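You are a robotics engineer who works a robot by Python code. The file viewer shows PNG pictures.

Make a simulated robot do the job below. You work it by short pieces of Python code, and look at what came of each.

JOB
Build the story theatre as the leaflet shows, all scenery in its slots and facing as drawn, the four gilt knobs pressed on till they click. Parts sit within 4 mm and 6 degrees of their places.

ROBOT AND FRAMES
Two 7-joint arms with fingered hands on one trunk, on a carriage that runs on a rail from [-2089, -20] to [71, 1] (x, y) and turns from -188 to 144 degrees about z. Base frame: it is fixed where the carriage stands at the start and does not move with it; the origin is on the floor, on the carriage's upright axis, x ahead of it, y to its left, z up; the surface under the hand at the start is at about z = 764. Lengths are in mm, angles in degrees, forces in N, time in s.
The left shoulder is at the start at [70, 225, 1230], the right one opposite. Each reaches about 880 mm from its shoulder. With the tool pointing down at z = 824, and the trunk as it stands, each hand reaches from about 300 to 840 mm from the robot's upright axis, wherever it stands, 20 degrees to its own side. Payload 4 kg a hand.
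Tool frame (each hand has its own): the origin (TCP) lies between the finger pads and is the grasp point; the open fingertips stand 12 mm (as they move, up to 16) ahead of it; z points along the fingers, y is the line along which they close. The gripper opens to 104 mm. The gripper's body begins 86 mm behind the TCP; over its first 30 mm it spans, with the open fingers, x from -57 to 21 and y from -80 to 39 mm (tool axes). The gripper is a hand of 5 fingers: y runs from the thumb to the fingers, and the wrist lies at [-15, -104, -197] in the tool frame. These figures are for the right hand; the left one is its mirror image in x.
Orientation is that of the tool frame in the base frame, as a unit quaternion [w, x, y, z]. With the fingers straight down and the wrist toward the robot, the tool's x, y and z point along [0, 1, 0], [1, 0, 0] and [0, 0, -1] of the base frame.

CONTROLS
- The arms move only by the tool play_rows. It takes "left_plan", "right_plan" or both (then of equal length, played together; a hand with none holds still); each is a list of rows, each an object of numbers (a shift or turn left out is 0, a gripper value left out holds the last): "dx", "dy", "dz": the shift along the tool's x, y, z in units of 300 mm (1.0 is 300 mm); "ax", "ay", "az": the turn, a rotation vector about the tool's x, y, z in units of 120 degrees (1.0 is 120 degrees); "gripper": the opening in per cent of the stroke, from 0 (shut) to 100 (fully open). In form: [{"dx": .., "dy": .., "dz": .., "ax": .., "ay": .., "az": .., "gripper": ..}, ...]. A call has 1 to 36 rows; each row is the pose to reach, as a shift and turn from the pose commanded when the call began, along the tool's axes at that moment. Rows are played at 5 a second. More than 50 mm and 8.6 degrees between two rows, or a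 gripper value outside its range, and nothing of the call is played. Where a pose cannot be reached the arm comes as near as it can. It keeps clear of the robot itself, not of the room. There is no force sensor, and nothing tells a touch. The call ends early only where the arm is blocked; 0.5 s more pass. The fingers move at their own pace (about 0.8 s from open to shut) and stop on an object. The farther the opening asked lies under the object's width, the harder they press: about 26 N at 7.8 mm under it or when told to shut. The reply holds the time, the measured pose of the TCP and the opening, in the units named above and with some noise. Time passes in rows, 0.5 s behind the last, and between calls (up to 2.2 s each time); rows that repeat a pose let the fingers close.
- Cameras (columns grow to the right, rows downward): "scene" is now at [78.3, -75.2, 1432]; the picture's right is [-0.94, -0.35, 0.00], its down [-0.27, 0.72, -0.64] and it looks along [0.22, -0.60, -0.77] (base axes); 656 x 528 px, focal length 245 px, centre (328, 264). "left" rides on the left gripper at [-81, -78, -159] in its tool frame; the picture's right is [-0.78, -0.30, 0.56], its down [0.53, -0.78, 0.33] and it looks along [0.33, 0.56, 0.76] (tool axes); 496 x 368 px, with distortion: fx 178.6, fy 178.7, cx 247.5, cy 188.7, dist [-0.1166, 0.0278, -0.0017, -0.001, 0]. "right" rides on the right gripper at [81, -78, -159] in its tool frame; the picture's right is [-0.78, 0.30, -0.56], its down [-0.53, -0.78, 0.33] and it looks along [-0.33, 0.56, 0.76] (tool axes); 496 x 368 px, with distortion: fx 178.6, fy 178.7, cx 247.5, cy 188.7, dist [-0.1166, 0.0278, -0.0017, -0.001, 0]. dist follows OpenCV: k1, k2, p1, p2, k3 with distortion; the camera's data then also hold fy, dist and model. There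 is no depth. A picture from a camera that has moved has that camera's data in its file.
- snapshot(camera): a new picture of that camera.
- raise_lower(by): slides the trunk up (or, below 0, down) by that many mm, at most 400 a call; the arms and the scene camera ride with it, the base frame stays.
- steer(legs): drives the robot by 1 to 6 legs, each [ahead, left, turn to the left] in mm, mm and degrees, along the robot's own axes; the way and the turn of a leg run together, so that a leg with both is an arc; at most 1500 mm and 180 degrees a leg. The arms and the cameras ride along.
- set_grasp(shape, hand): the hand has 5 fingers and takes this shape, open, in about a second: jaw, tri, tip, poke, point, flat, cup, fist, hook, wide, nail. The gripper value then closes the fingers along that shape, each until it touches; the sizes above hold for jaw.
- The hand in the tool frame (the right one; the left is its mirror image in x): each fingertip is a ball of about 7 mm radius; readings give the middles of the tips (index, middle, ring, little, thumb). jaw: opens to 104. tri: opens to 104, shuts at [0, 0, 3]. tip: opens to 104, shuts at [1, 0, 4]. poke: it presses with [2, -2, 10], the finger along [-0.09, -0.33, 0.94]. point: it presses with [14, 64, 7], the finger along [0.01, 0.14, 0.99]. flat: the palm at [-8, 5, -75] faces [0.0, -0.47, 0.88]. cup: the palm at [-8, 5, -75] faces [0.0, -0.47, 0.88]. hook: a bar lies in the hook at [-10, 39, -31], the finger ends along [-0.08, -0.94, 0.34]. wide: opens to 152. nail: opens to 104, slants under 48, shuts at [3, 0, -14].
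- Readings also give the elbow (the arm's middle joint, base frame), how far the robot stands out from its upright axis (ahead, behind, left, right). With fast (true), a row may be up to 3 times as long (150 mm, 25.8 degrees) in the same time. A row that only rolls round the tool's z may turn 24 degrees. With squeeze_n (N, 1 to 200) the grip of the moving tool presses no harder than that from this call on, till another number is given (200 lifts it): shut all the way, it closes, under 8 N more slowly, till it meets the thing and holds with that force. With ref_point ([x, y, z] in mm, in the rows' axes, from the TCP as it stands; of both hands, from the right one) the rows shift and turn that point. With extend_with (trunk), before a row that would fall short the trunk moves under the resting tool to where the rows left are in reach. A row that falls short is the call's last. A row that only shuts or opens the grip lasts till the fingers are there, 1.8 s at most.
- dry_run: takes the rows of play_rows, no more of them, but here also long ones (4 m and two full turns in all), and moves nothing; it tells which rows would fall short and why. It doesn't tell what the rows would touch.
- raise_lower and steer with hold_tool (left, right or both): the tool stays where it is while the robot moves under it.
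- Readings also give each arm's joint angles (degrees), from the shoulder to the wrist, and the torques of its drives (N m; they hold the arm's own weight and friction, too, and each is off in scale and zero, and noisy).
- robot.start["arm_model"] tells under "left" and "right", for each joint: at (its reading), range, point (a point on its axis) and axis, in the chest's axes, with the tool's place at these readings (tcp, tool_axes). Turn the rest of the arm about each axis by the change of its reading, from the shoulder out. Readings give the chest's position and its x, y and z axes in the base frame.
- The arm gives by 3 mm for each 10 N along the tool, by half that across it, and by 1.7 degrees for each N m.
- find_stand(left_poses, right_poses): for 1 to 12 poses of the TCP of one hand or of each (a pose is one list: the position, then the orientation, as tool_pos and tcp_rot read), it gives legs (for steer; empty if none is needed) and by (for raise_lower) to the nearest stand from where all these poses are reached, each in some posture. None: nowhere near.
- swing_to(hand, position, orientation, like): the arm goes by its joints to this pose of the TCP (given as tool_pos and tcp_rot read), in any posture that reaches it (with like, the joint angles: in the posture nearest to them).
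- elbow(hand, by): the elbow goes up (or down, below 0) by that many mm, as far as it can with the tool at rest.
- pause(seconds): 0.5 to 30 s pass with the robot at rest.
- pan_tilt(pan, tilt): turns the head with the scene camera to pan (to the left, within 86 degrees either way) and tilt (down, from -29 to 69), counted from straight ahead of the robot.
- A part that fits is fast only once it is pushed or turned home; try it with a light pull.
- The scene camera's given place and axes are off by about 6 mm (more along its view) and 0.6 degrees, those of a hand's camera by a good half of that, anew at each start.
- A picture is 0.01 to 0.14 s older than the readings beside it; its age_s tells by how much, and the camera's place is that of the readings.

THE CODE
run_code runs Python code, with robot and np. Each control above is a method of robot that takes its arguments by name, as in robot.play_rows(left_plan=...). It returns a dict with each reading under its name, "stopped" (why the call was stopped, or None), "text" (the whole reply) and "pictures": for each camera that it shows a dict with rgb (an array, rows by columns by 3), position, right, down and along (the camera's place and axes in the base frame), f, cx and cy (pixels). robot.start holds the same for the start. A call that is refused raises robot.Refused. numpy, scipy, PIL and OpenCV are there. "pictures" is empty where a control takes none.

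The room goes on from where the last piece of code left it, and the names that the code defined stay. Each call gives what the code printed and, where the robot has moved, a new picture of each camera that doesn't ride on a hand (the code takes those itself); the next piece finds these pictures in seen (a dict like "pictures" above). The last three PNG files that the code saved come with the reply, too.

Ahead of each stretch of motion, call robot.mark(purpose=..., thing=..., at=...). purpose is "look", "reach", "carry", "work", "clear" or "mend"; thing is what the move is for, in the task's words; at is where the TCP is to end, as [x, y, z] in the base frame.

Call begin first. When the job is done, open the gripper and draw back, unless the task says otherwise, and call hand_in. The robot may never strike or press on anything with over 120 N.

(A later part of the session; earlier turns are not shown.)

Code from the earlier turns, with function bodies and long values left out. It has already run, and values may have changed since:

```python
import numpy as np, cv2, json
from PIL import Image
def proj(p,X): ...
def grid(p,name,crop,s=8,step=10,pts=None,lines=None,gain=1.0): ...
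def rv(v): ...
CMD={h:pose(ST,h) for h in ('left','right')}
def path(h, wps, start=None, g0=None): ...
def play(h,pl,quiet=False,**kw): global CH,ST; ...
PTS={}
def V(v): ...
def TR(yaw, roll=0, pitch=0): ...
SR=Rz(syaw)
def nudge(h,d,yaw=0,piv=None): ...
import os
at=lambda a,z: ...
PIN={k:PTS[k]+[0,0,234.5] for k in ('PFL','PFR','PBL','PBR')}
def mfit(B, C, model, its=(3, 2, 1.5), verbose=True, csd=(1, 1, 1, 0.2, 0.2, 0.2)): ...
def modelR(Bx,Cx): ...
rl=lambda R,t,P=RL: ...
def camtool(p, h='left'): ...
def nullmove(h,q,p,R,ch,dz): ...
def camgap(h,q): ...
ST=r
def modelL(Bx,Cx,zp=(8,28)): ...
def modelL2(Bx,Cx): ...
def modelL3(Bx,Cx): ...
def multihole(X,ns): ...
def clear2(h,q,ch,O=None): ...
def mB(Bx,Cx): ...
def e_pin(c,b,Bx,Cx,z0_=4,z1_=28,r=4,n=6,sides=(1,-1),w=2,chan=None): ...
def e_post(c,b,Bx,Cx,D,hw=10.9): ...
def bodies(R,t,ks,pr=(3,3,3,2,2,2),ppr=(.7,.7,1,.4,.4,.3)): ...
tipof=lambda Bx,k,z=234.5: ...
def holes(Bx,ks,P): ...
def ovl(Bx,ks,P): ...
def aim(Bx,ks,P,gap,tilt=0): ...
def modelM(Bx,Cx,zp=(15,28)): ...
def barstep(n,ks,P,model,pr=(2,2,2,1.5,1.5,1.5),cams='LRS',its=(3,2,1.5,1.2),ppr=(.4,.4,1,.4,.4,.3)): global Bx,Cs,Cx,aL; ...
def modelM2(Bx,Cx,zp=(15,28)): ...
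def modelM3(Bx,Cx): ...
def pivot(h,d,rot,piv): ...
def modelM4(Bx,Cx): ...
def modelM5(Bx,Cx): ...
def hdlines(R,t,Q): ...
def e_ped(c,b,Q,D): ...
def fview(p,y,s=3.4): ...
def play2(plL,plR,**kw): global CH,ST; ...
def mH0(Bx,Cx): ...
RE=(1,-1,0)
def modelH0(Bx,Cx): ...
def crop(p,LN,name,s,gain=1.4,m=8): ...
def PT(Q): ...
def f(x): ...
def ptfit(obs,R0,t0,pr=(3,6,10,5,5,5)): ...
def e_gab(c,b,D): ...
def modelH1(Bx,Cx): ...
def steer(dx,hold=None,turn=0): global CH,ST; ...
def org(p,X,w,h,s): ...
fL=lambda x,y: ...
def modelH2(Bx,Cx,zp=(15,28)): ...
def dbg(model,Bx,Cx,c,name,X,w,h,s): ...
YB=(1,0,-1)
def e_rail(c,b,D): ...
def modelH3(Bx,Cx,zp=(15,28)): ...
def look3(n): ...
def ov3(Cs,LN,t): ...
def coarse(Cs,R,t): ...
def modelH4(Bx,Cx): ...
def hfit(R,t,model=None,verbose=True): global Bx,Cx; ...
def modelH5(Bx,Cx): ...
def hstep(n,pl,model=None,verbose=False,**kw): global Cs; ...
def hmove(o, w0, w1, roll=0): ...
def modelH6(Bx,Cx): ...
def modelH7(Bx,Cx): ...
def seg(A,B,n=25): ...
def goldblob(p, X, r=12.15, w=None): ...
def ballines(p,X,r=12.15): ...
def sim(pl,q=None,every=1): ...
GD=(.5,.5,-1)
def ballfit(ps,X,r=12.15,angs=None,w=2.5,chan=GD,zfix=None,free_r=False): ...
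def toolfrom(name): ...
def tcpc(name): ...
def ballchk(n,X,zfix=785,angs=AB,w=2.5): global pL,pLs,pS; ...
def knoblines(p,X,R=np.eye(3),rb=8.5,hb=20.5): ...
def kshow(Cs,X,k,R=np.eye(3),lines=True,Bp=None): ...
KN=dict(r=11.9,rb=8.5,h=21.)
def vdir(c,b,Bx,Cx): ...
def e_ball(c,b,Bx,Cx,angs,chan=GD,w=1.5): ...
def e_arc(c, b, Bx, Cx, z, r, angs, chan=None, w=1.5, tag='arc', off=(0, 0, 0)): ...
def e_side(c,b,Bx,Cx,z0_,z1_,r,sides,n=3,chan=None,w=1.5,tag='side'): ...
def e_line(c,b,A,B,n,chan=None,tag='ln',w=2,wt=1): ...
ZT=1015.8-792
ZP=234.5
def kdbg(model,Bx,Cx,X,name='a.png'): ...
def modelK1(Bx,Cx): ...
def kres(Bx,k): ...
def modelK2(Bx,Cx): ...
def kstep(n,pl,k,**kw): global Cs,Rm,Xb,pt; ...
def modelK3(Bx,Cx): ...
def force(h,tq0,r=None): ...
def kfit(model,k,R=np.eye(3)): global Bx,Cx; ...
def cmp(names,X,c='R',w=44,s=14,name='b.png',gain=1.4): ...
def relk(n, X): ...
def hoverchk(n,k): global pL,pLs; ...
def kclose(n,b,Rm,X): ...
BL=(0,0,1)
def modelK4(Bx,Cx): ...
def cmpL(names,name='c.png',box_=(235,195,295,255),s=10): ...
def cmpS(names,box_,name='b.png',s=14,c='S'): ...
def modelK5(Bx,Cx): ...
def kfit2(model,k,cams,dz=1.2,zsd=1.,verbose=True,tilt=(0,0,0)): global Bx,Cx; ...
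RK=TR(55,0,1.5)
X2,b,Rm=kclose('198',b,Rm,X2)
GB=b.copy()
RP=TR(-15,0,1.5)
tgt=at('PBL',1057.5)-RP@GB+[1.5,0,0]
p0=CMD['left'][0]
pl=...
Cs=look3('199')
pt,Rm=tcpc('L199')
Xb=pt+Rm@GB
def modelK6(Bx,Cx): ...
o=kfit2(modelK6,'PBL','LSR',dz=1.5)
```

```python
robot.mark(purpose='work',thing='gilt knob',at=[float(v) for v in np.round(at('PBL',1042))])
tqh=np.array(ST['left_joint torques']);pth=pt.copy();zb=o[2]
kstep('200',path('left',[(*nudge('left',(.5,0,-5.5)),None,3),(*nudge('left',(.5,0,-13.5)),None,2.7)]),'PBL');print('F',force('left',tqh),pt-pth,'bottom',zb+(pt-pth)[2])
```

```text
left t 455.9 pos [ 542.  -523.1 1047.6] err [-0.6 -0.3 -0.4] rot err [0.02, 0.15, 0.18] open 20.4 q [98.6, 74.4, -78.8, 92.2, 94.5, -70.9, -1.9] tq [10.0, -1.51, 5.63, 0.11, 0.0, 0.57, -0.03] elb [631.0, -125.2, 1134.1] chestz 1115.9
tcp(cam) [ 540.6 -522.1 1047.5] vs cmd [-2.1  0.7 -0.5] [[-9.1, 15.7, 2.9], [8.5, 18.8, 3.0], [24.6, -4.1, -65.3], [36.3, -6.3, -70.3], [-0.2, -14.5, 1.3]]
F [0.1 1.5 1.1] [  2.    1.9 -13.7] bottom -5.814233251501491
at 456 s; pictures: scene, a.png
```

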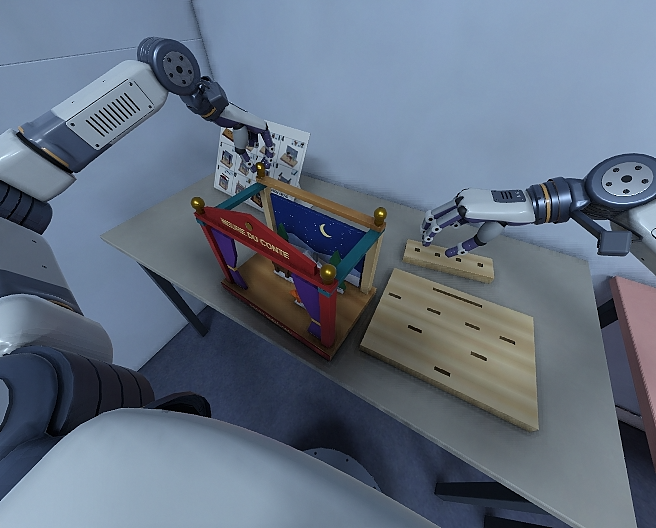

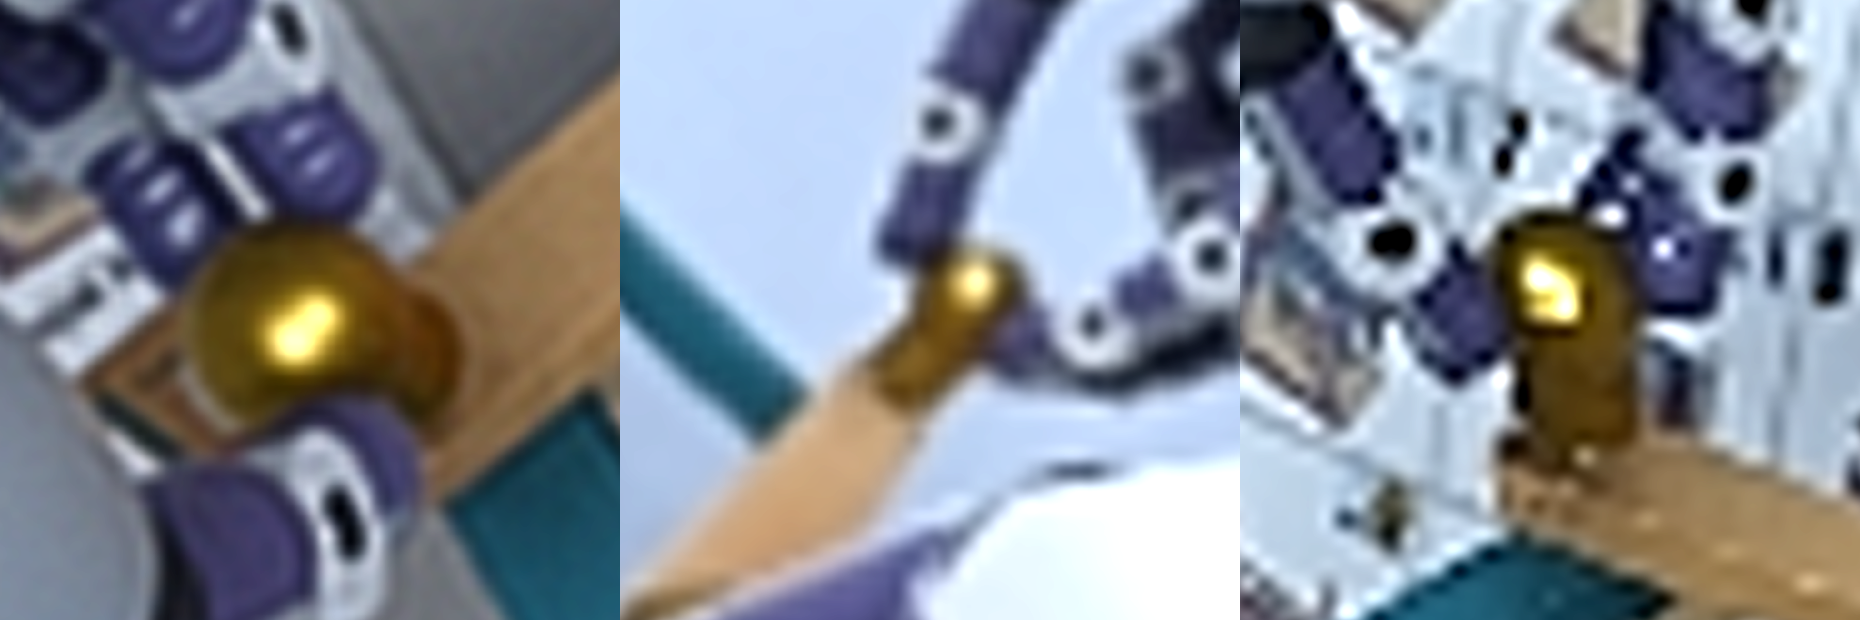

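```python
tq0=np.array(ST['left_joint torques']);pt0=pt.copy();c0z=CMD['left'][0].copy();R0=CMD['left'][1]
kstep('201',path('left',[(c0z+[0,-.5,-2],R0,13,2),(c0z+[.5,-.8,-23.5],rv([.7,0,0])@R0,13,3.1)]),'PBL');print('F',force('left',tq0),pt-pt0)
```

```text
left t 458.2 pos [ 541.  -523.7 1041.1] err [-2.1 -0.1 16.6] rot err [-1.51, 0.03, 0.06] open 20.5 q [97.0, 74.7, -78.7, 92.4, 94.3, -68.8, -2.3] tq [-1.2, -1.22, -2.9, 0.42, -0.69, -1.67, -0.16] elb [632.4, -121.6, 1131.2] chestz 1114.3
tcp(cam) [ 538.1 -523.5 1039.7] vs cmd [-5.   0.2 15.2] [[-9.1, 14.9, 3.1], [9.5, 17.0, 2.4], [24.6, -4.1, -65.3], [36.3, -6.3, -70.3], [-1.9, -14.6, 1.8]]
F [  0.5  -0.9 -20.9] [-2.4 -1.4 -7.8]
at 458 s; pictures: scene, a.png
```

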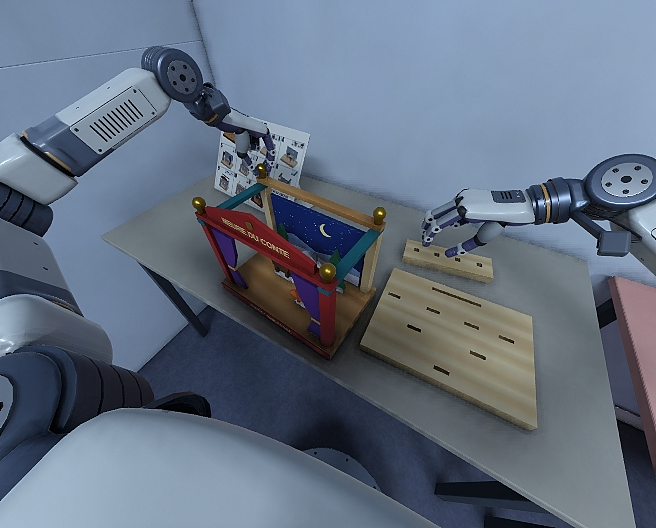

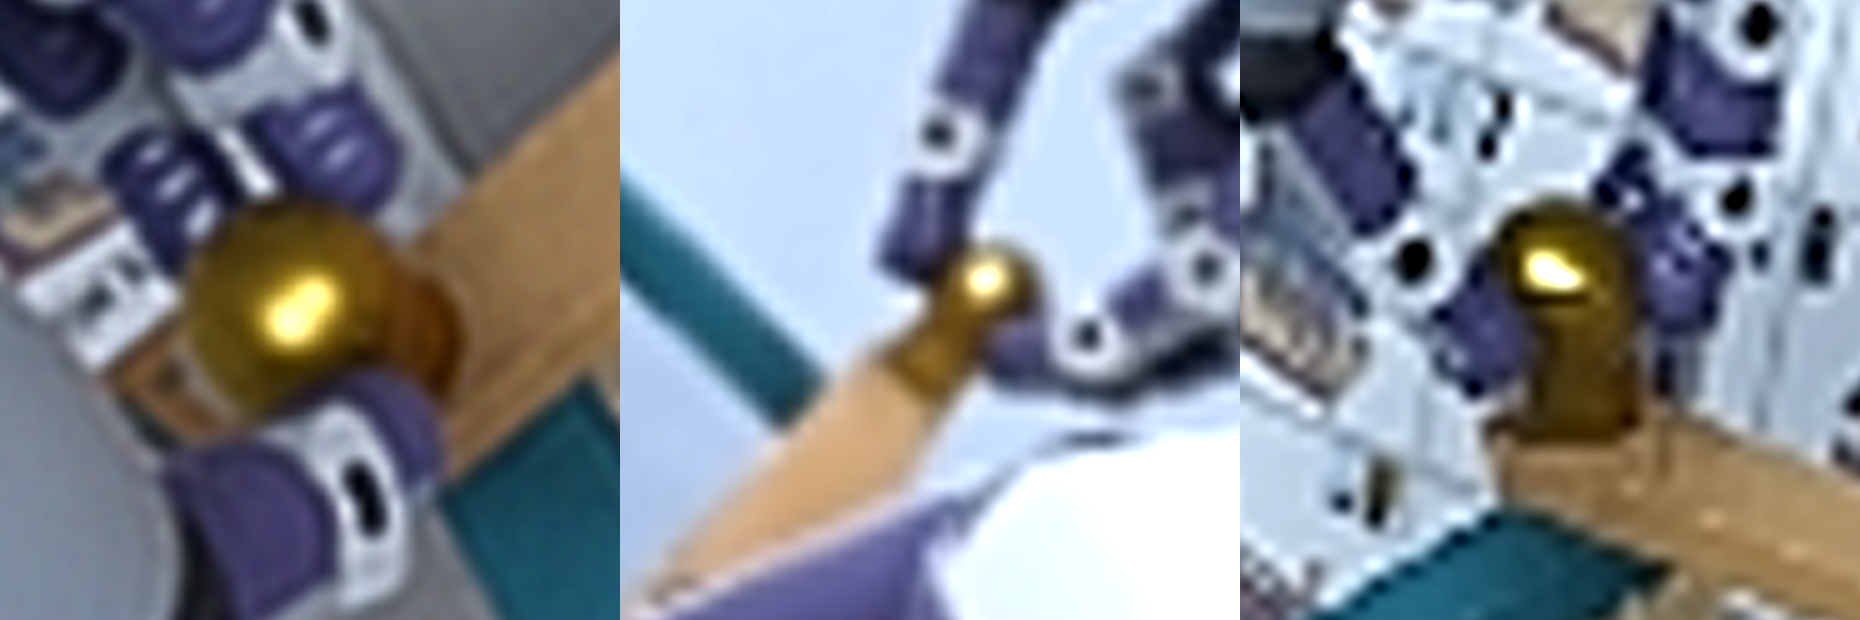

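```python
kstep('202',path('left',[(c0z+[0,-.6,-7],R0,13,5),(c0z+[0,-.6,-1],R0,13,2)]),'PBL');print('F',force('left',tq0),pt-pt0)
cmpL(['200','201','202'],box_=(230,200,290,260))
for n in('200','201','202'): print(n,proj(V('S'+n),PIN['PBL'])[0])
cmpS(['200','201','202'],(244,154,284,198))
```

```text
left t 460.2 pos [ 540.8 -525.6 1046.4] err [-1.8 -2.2 -0.6] rot err [0.14, 0.25, 0.05] open 18.0 q [97.6, 74.1, -77.9, 91.8, 94.5, -71.0, -2.2] tq [11.02, -2.16, 6.34, -0.28, -0.08, 0.75, 0.02] elb [633.2, -125.7, 1135.5] chestz 1114.8
tcp(cam) [ 539.2 -524.5 1044.5] vs cmd [-3.4 -1.  -2.5] [[-9.0, 15.7, 4.4], [9.6, 17.8, 2.8], [24.6, -4.1, -65.3], [36.3, -6.3, -70.3], [-1.2, -14.2, 1.8]]
F [ 0.1 -0.4  1.6] [-1.3 -2.3 -3. ]
200 [261.  172.3]
201 [261.2 172.7]
202 [260.9 172.3]
at 460 s; pictures: scene, a.png, c.png, b.png
```

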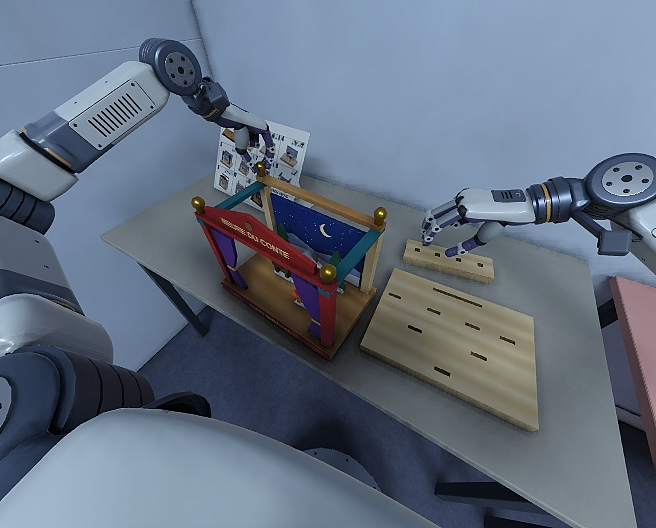

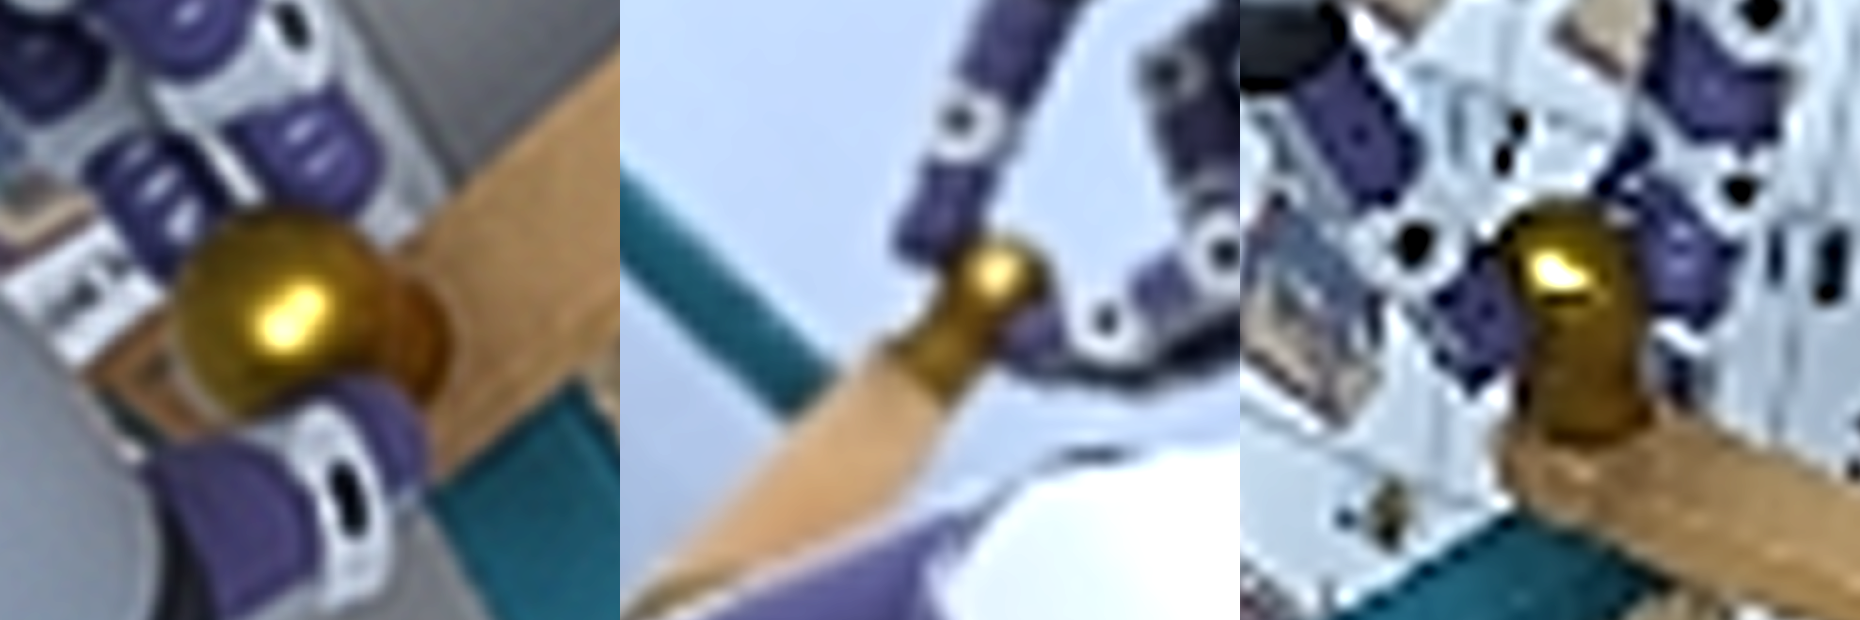

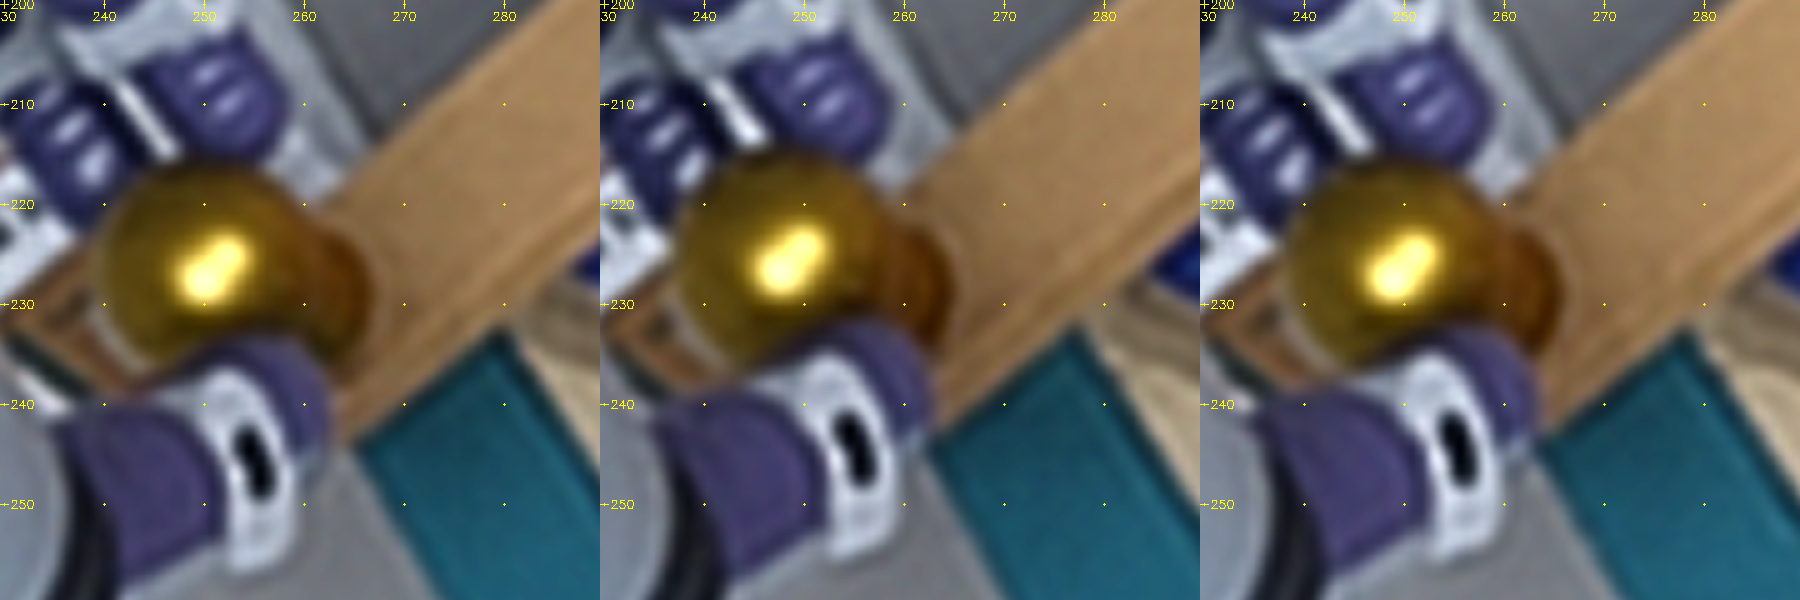

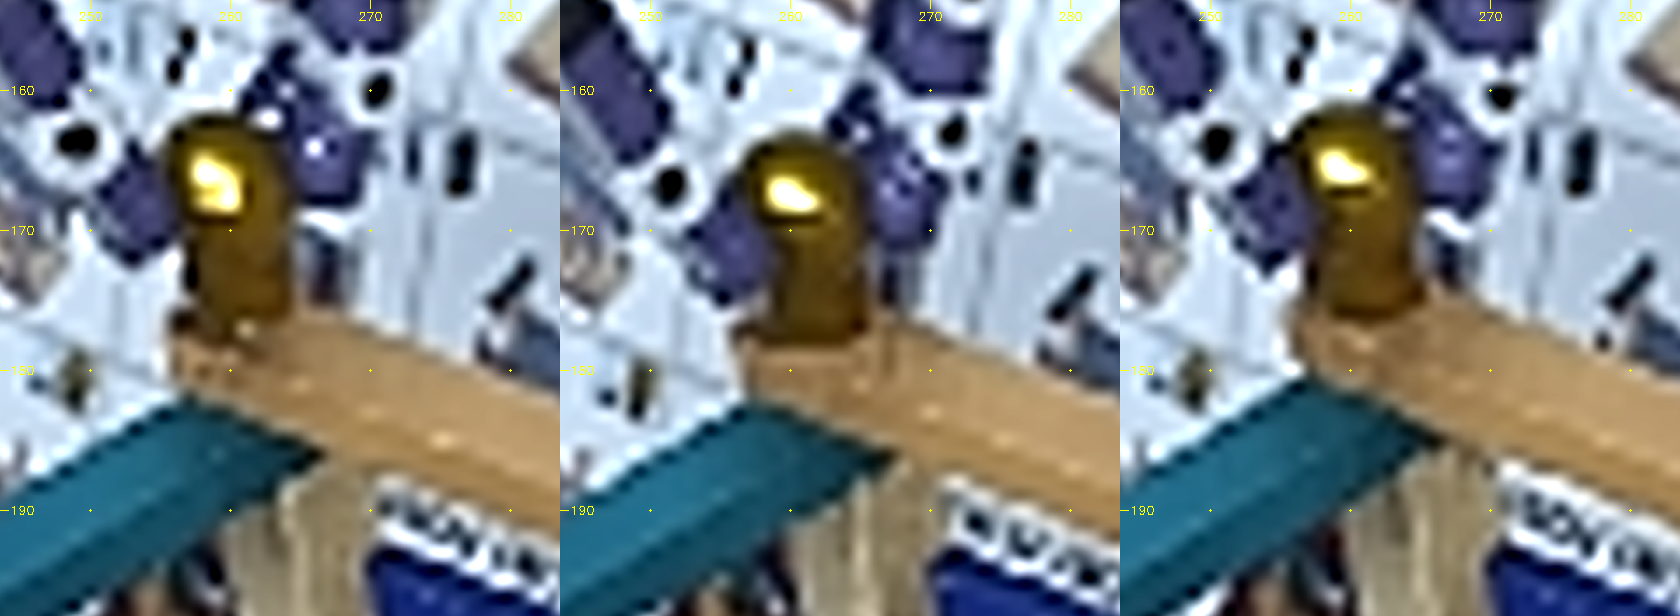

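```python
robot.mark(purpose='work',thing='gilt knob',at=[540.,-523.,1040.])
pb=np.r_[c0z[:2]+[.3,0],1036.5]
play('left',path('left',[(pb,R0,13,3)]),quiet=True);print('F',force('left',tq0))
robot.mark(purpose='clear',thing='gilt knob',at=[545.,-520.,1085.])
play('left',path('left',[(pb+[0,0,4],R0,13),(pb+[0,0,4],R0,35),(pb+[0,0,14],R0,35,12),(pb+[3,2,50],R0,35,36)]))
Cs=look3('203');cmpS(['200','202','203'],(244,154,284,198));print(proj(Cs['S'],PIN['PBL'])[0])
grid(Cs['L'],'a.png',(0,0,496,368),3,gain=1.3,step=0)
grid(Cs['S'],'c.png',(180,150,410,370),6,gain=1.5,step=0)
```

```text
F [ 0.3 -0.8 -7.4]
left t 463.3 pos [ 545.2 -521.  1085.4] err [-0.7 -0.2 -1.1] rot err [0.25, 0.12, 0.18] open 39.1 q [103.8, 72.4, -78.6, 89.1, 96.0, -76.2, -2.4] tq [9.53, -2.33, 5.23, -0.14, -0.05, 0.63, -0.06] elb [627.7, -132.5, 1146.1] chestz 1112.8
[260.9 172. ]
at 463 s; pictures: scene, b.png, a.png, c.png
```

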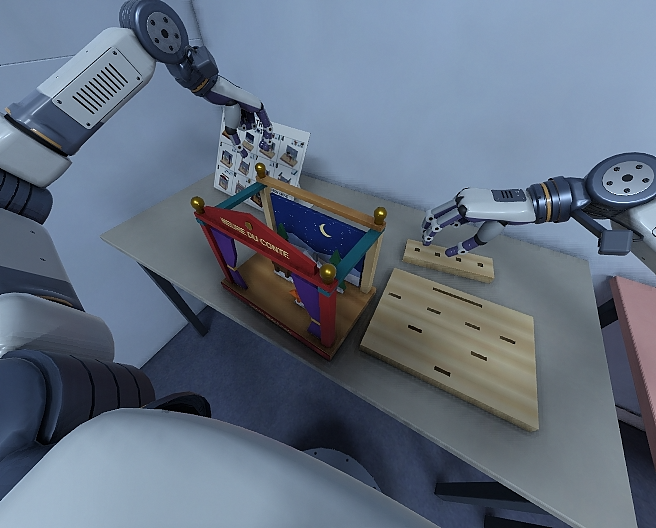

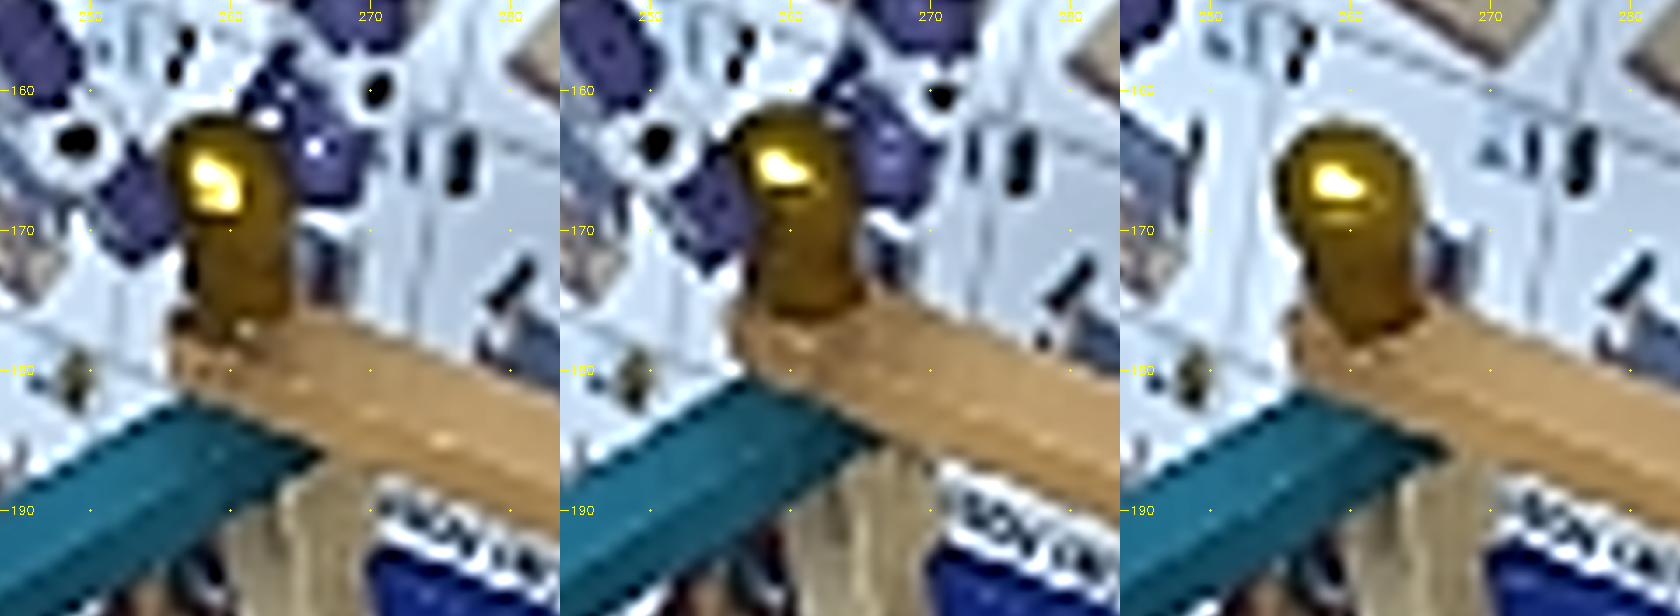

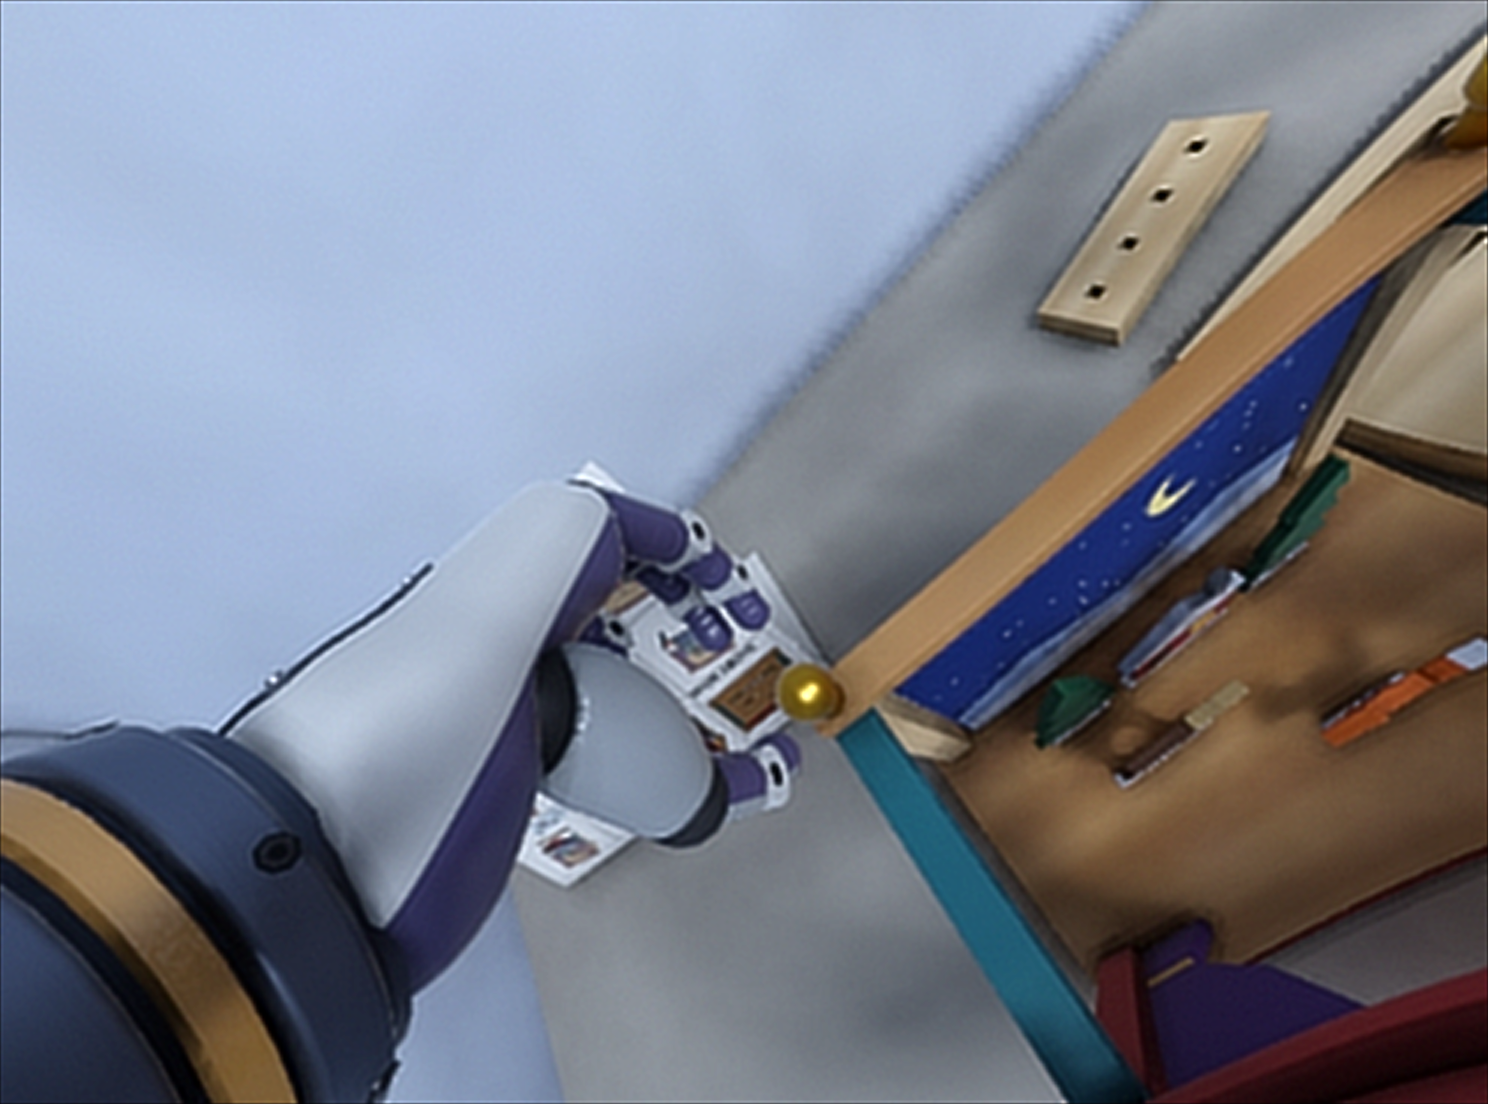

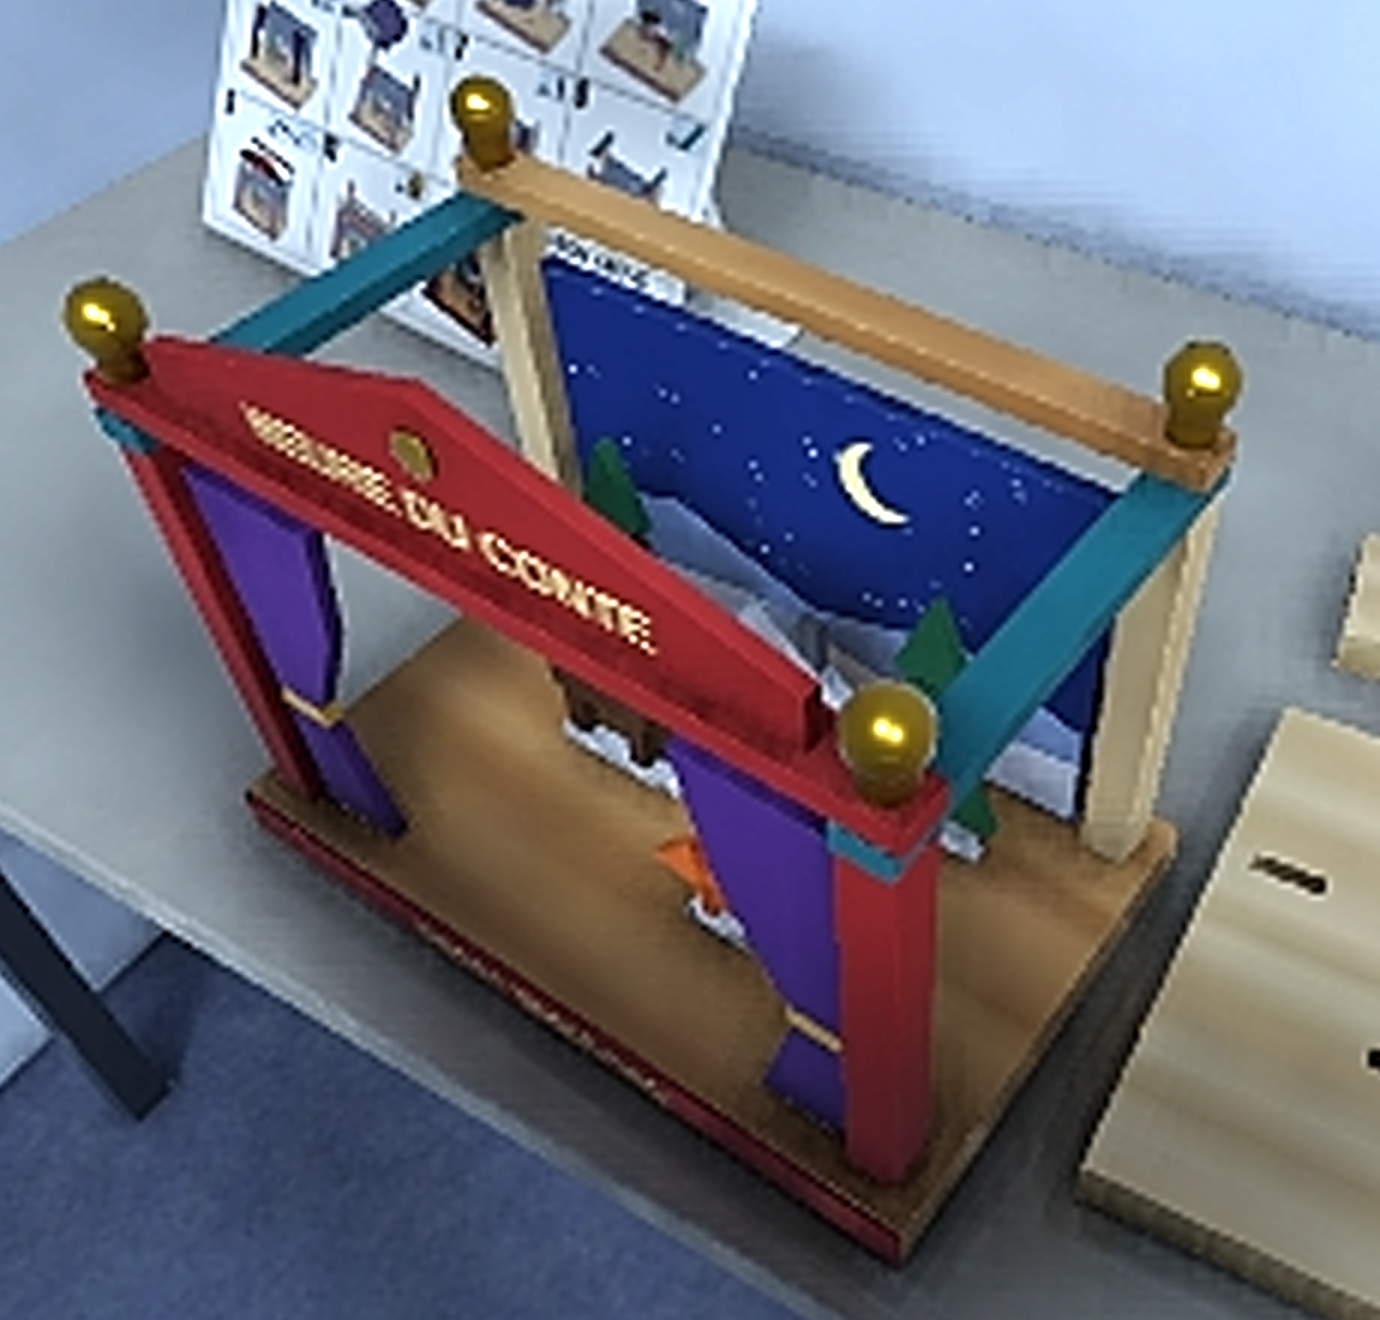

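```python
KS=('PFR','PFL','PBR','PBL')
def modelF(Bx,Cx):
    m=[]
    for k in KS:
        m+=e_ball('S','k'+k,Bx,Cx,{'PFR':range(-60,41,14),'PFL':range(-110,81,16),'PBR':range(-110,111,16),'PBL':range(-110,111,16)}[k],GD)
    m+=e_ball('R','kPFR',Bx,Cx,range(-110,51,14),BL)+e_ball('R','kPBL',Bx,Cx,range(-110,111,20),BL)+e_ball('R','kPFL',Bx,Cx,range(0,111,20),BL)+e_ball('L','kPBL',Bx,Cx,range(-110,111,20),GD)
    m+=e_post('S','PFR',Bx,Cx,dict(back=(.15,.95,10,RE),far=(.15,.95,10)))+e_post('S','PFL',Bx,Cx,dict(far=(.15,.8,8,RE)))+e_post('S','PBR',Bx,Cx,dict(back=(.15,.8,8,YB)))+e_post('R','PFR',Bx,Cx,dict(far=(.1,.8,8,RE),back=(.05,.95,10,RE)))
    return m
B={k:[SR,PTS[k],(.6,.6,.3,.3,.3,.2)] for k in('PFR','PFL','PBR')}
B.update({'k'+k:[np.eye(3),at(k,1037),(.1,.1,.1,3,3,2)] for k in KS})
Bx,Cx=mfit(B,Cs,modelF,its=(2.5,2,1.5),csd=(1.5,1.5,1,.15,.15,.15))
for k in KS: print(k,'knob centre - nominal',SR.T@(Bx['k'+k][1]-at(k,1037)),('post top - nominal',SR.T@(tipof(Bx,k)-PIN[k])) if k in Bx else '')
grid(Cs['R'],'a.png',(100,60,330,280),6,gain=1.3,step=0)
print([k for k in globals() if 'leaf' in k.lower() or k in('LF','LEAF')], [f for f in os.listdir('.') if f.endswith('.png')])
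```

```text
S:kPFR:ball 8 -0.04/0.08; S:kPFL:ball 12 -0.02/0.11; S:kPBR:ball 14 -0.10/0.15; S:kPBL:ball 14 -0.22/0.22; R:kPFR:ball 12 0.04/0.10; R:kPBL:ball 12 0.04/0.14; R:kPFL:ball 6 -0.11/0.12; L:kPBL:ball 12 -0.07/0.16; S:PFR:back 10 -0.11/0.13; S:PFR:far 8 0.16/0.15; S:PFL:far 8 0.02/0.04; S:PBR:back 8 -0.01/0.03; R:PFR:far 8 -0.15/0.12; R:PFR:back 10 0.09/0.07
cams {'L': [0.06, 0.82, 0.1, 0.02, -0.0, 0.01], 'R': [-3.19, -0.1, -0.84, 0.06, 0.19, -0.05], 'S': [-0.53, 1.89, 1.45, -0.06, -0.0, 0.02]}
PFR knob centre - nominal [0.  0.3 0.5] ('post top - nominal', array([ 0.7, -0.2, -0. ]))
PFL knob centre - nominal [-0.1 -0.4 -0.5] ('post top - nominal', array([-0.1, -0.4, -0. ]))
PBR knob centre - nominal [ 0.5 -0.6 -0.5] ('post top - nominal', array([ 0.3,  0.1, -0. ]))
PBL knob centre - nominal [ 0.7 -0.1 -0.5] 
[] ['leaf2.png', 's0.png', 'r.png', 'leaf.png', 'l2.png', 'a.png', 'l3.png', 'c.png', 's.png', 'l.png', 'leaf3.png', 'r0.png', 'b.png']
at 463 s; pictures: a.png
```

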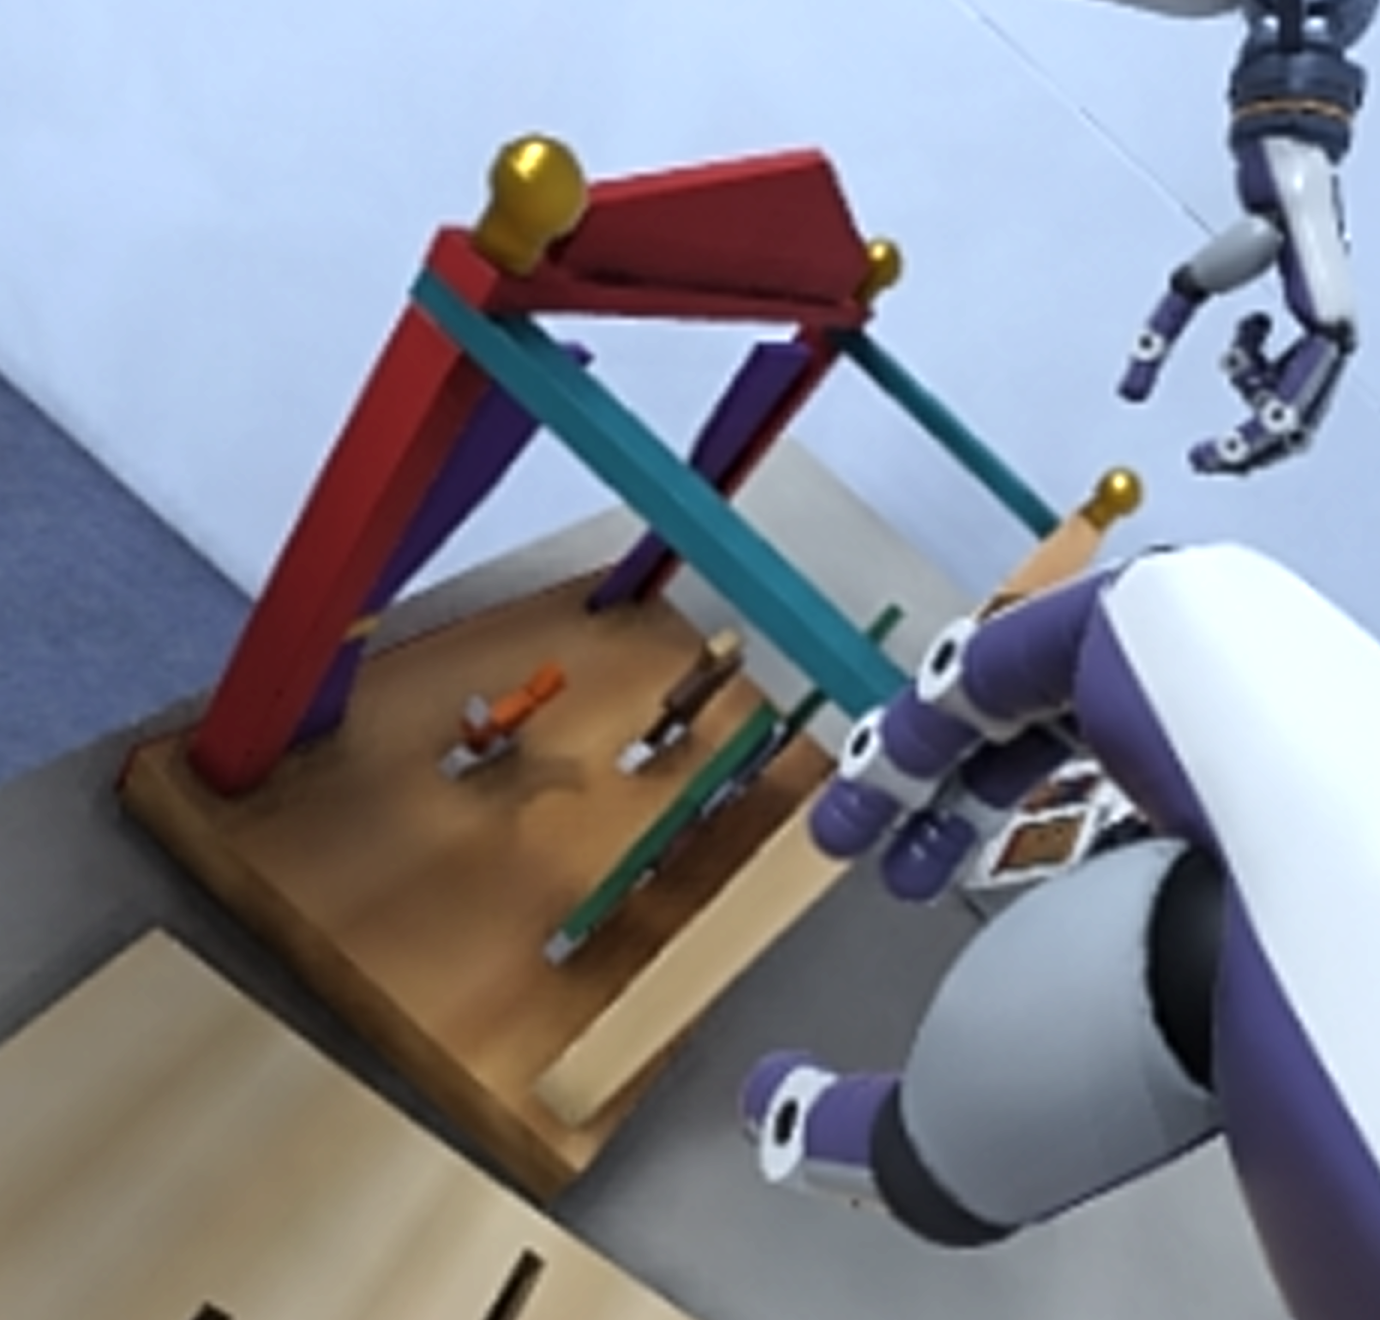

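```python
for f_ in('leaf.png','leaf2.png','leaf3.png'): print(f_,Image.open(f_).size)
im=Image.open('leaf3.png');im.thumbnail((1500,1500));im.save('a.png')
im=Image.open('leaf2.png');im.thumbnail((1500,1500));im.save('b.png')
grid(V('S150'),'c.png',(200,170,400,360),7,gain=1.5,step=0)
```

```text
leaf.png (1365, 1235)
leaf2.png (1470, 665)
leaf3.png (1320, 960)
at 463 s; pictures: a.png, b.png, c.png
```

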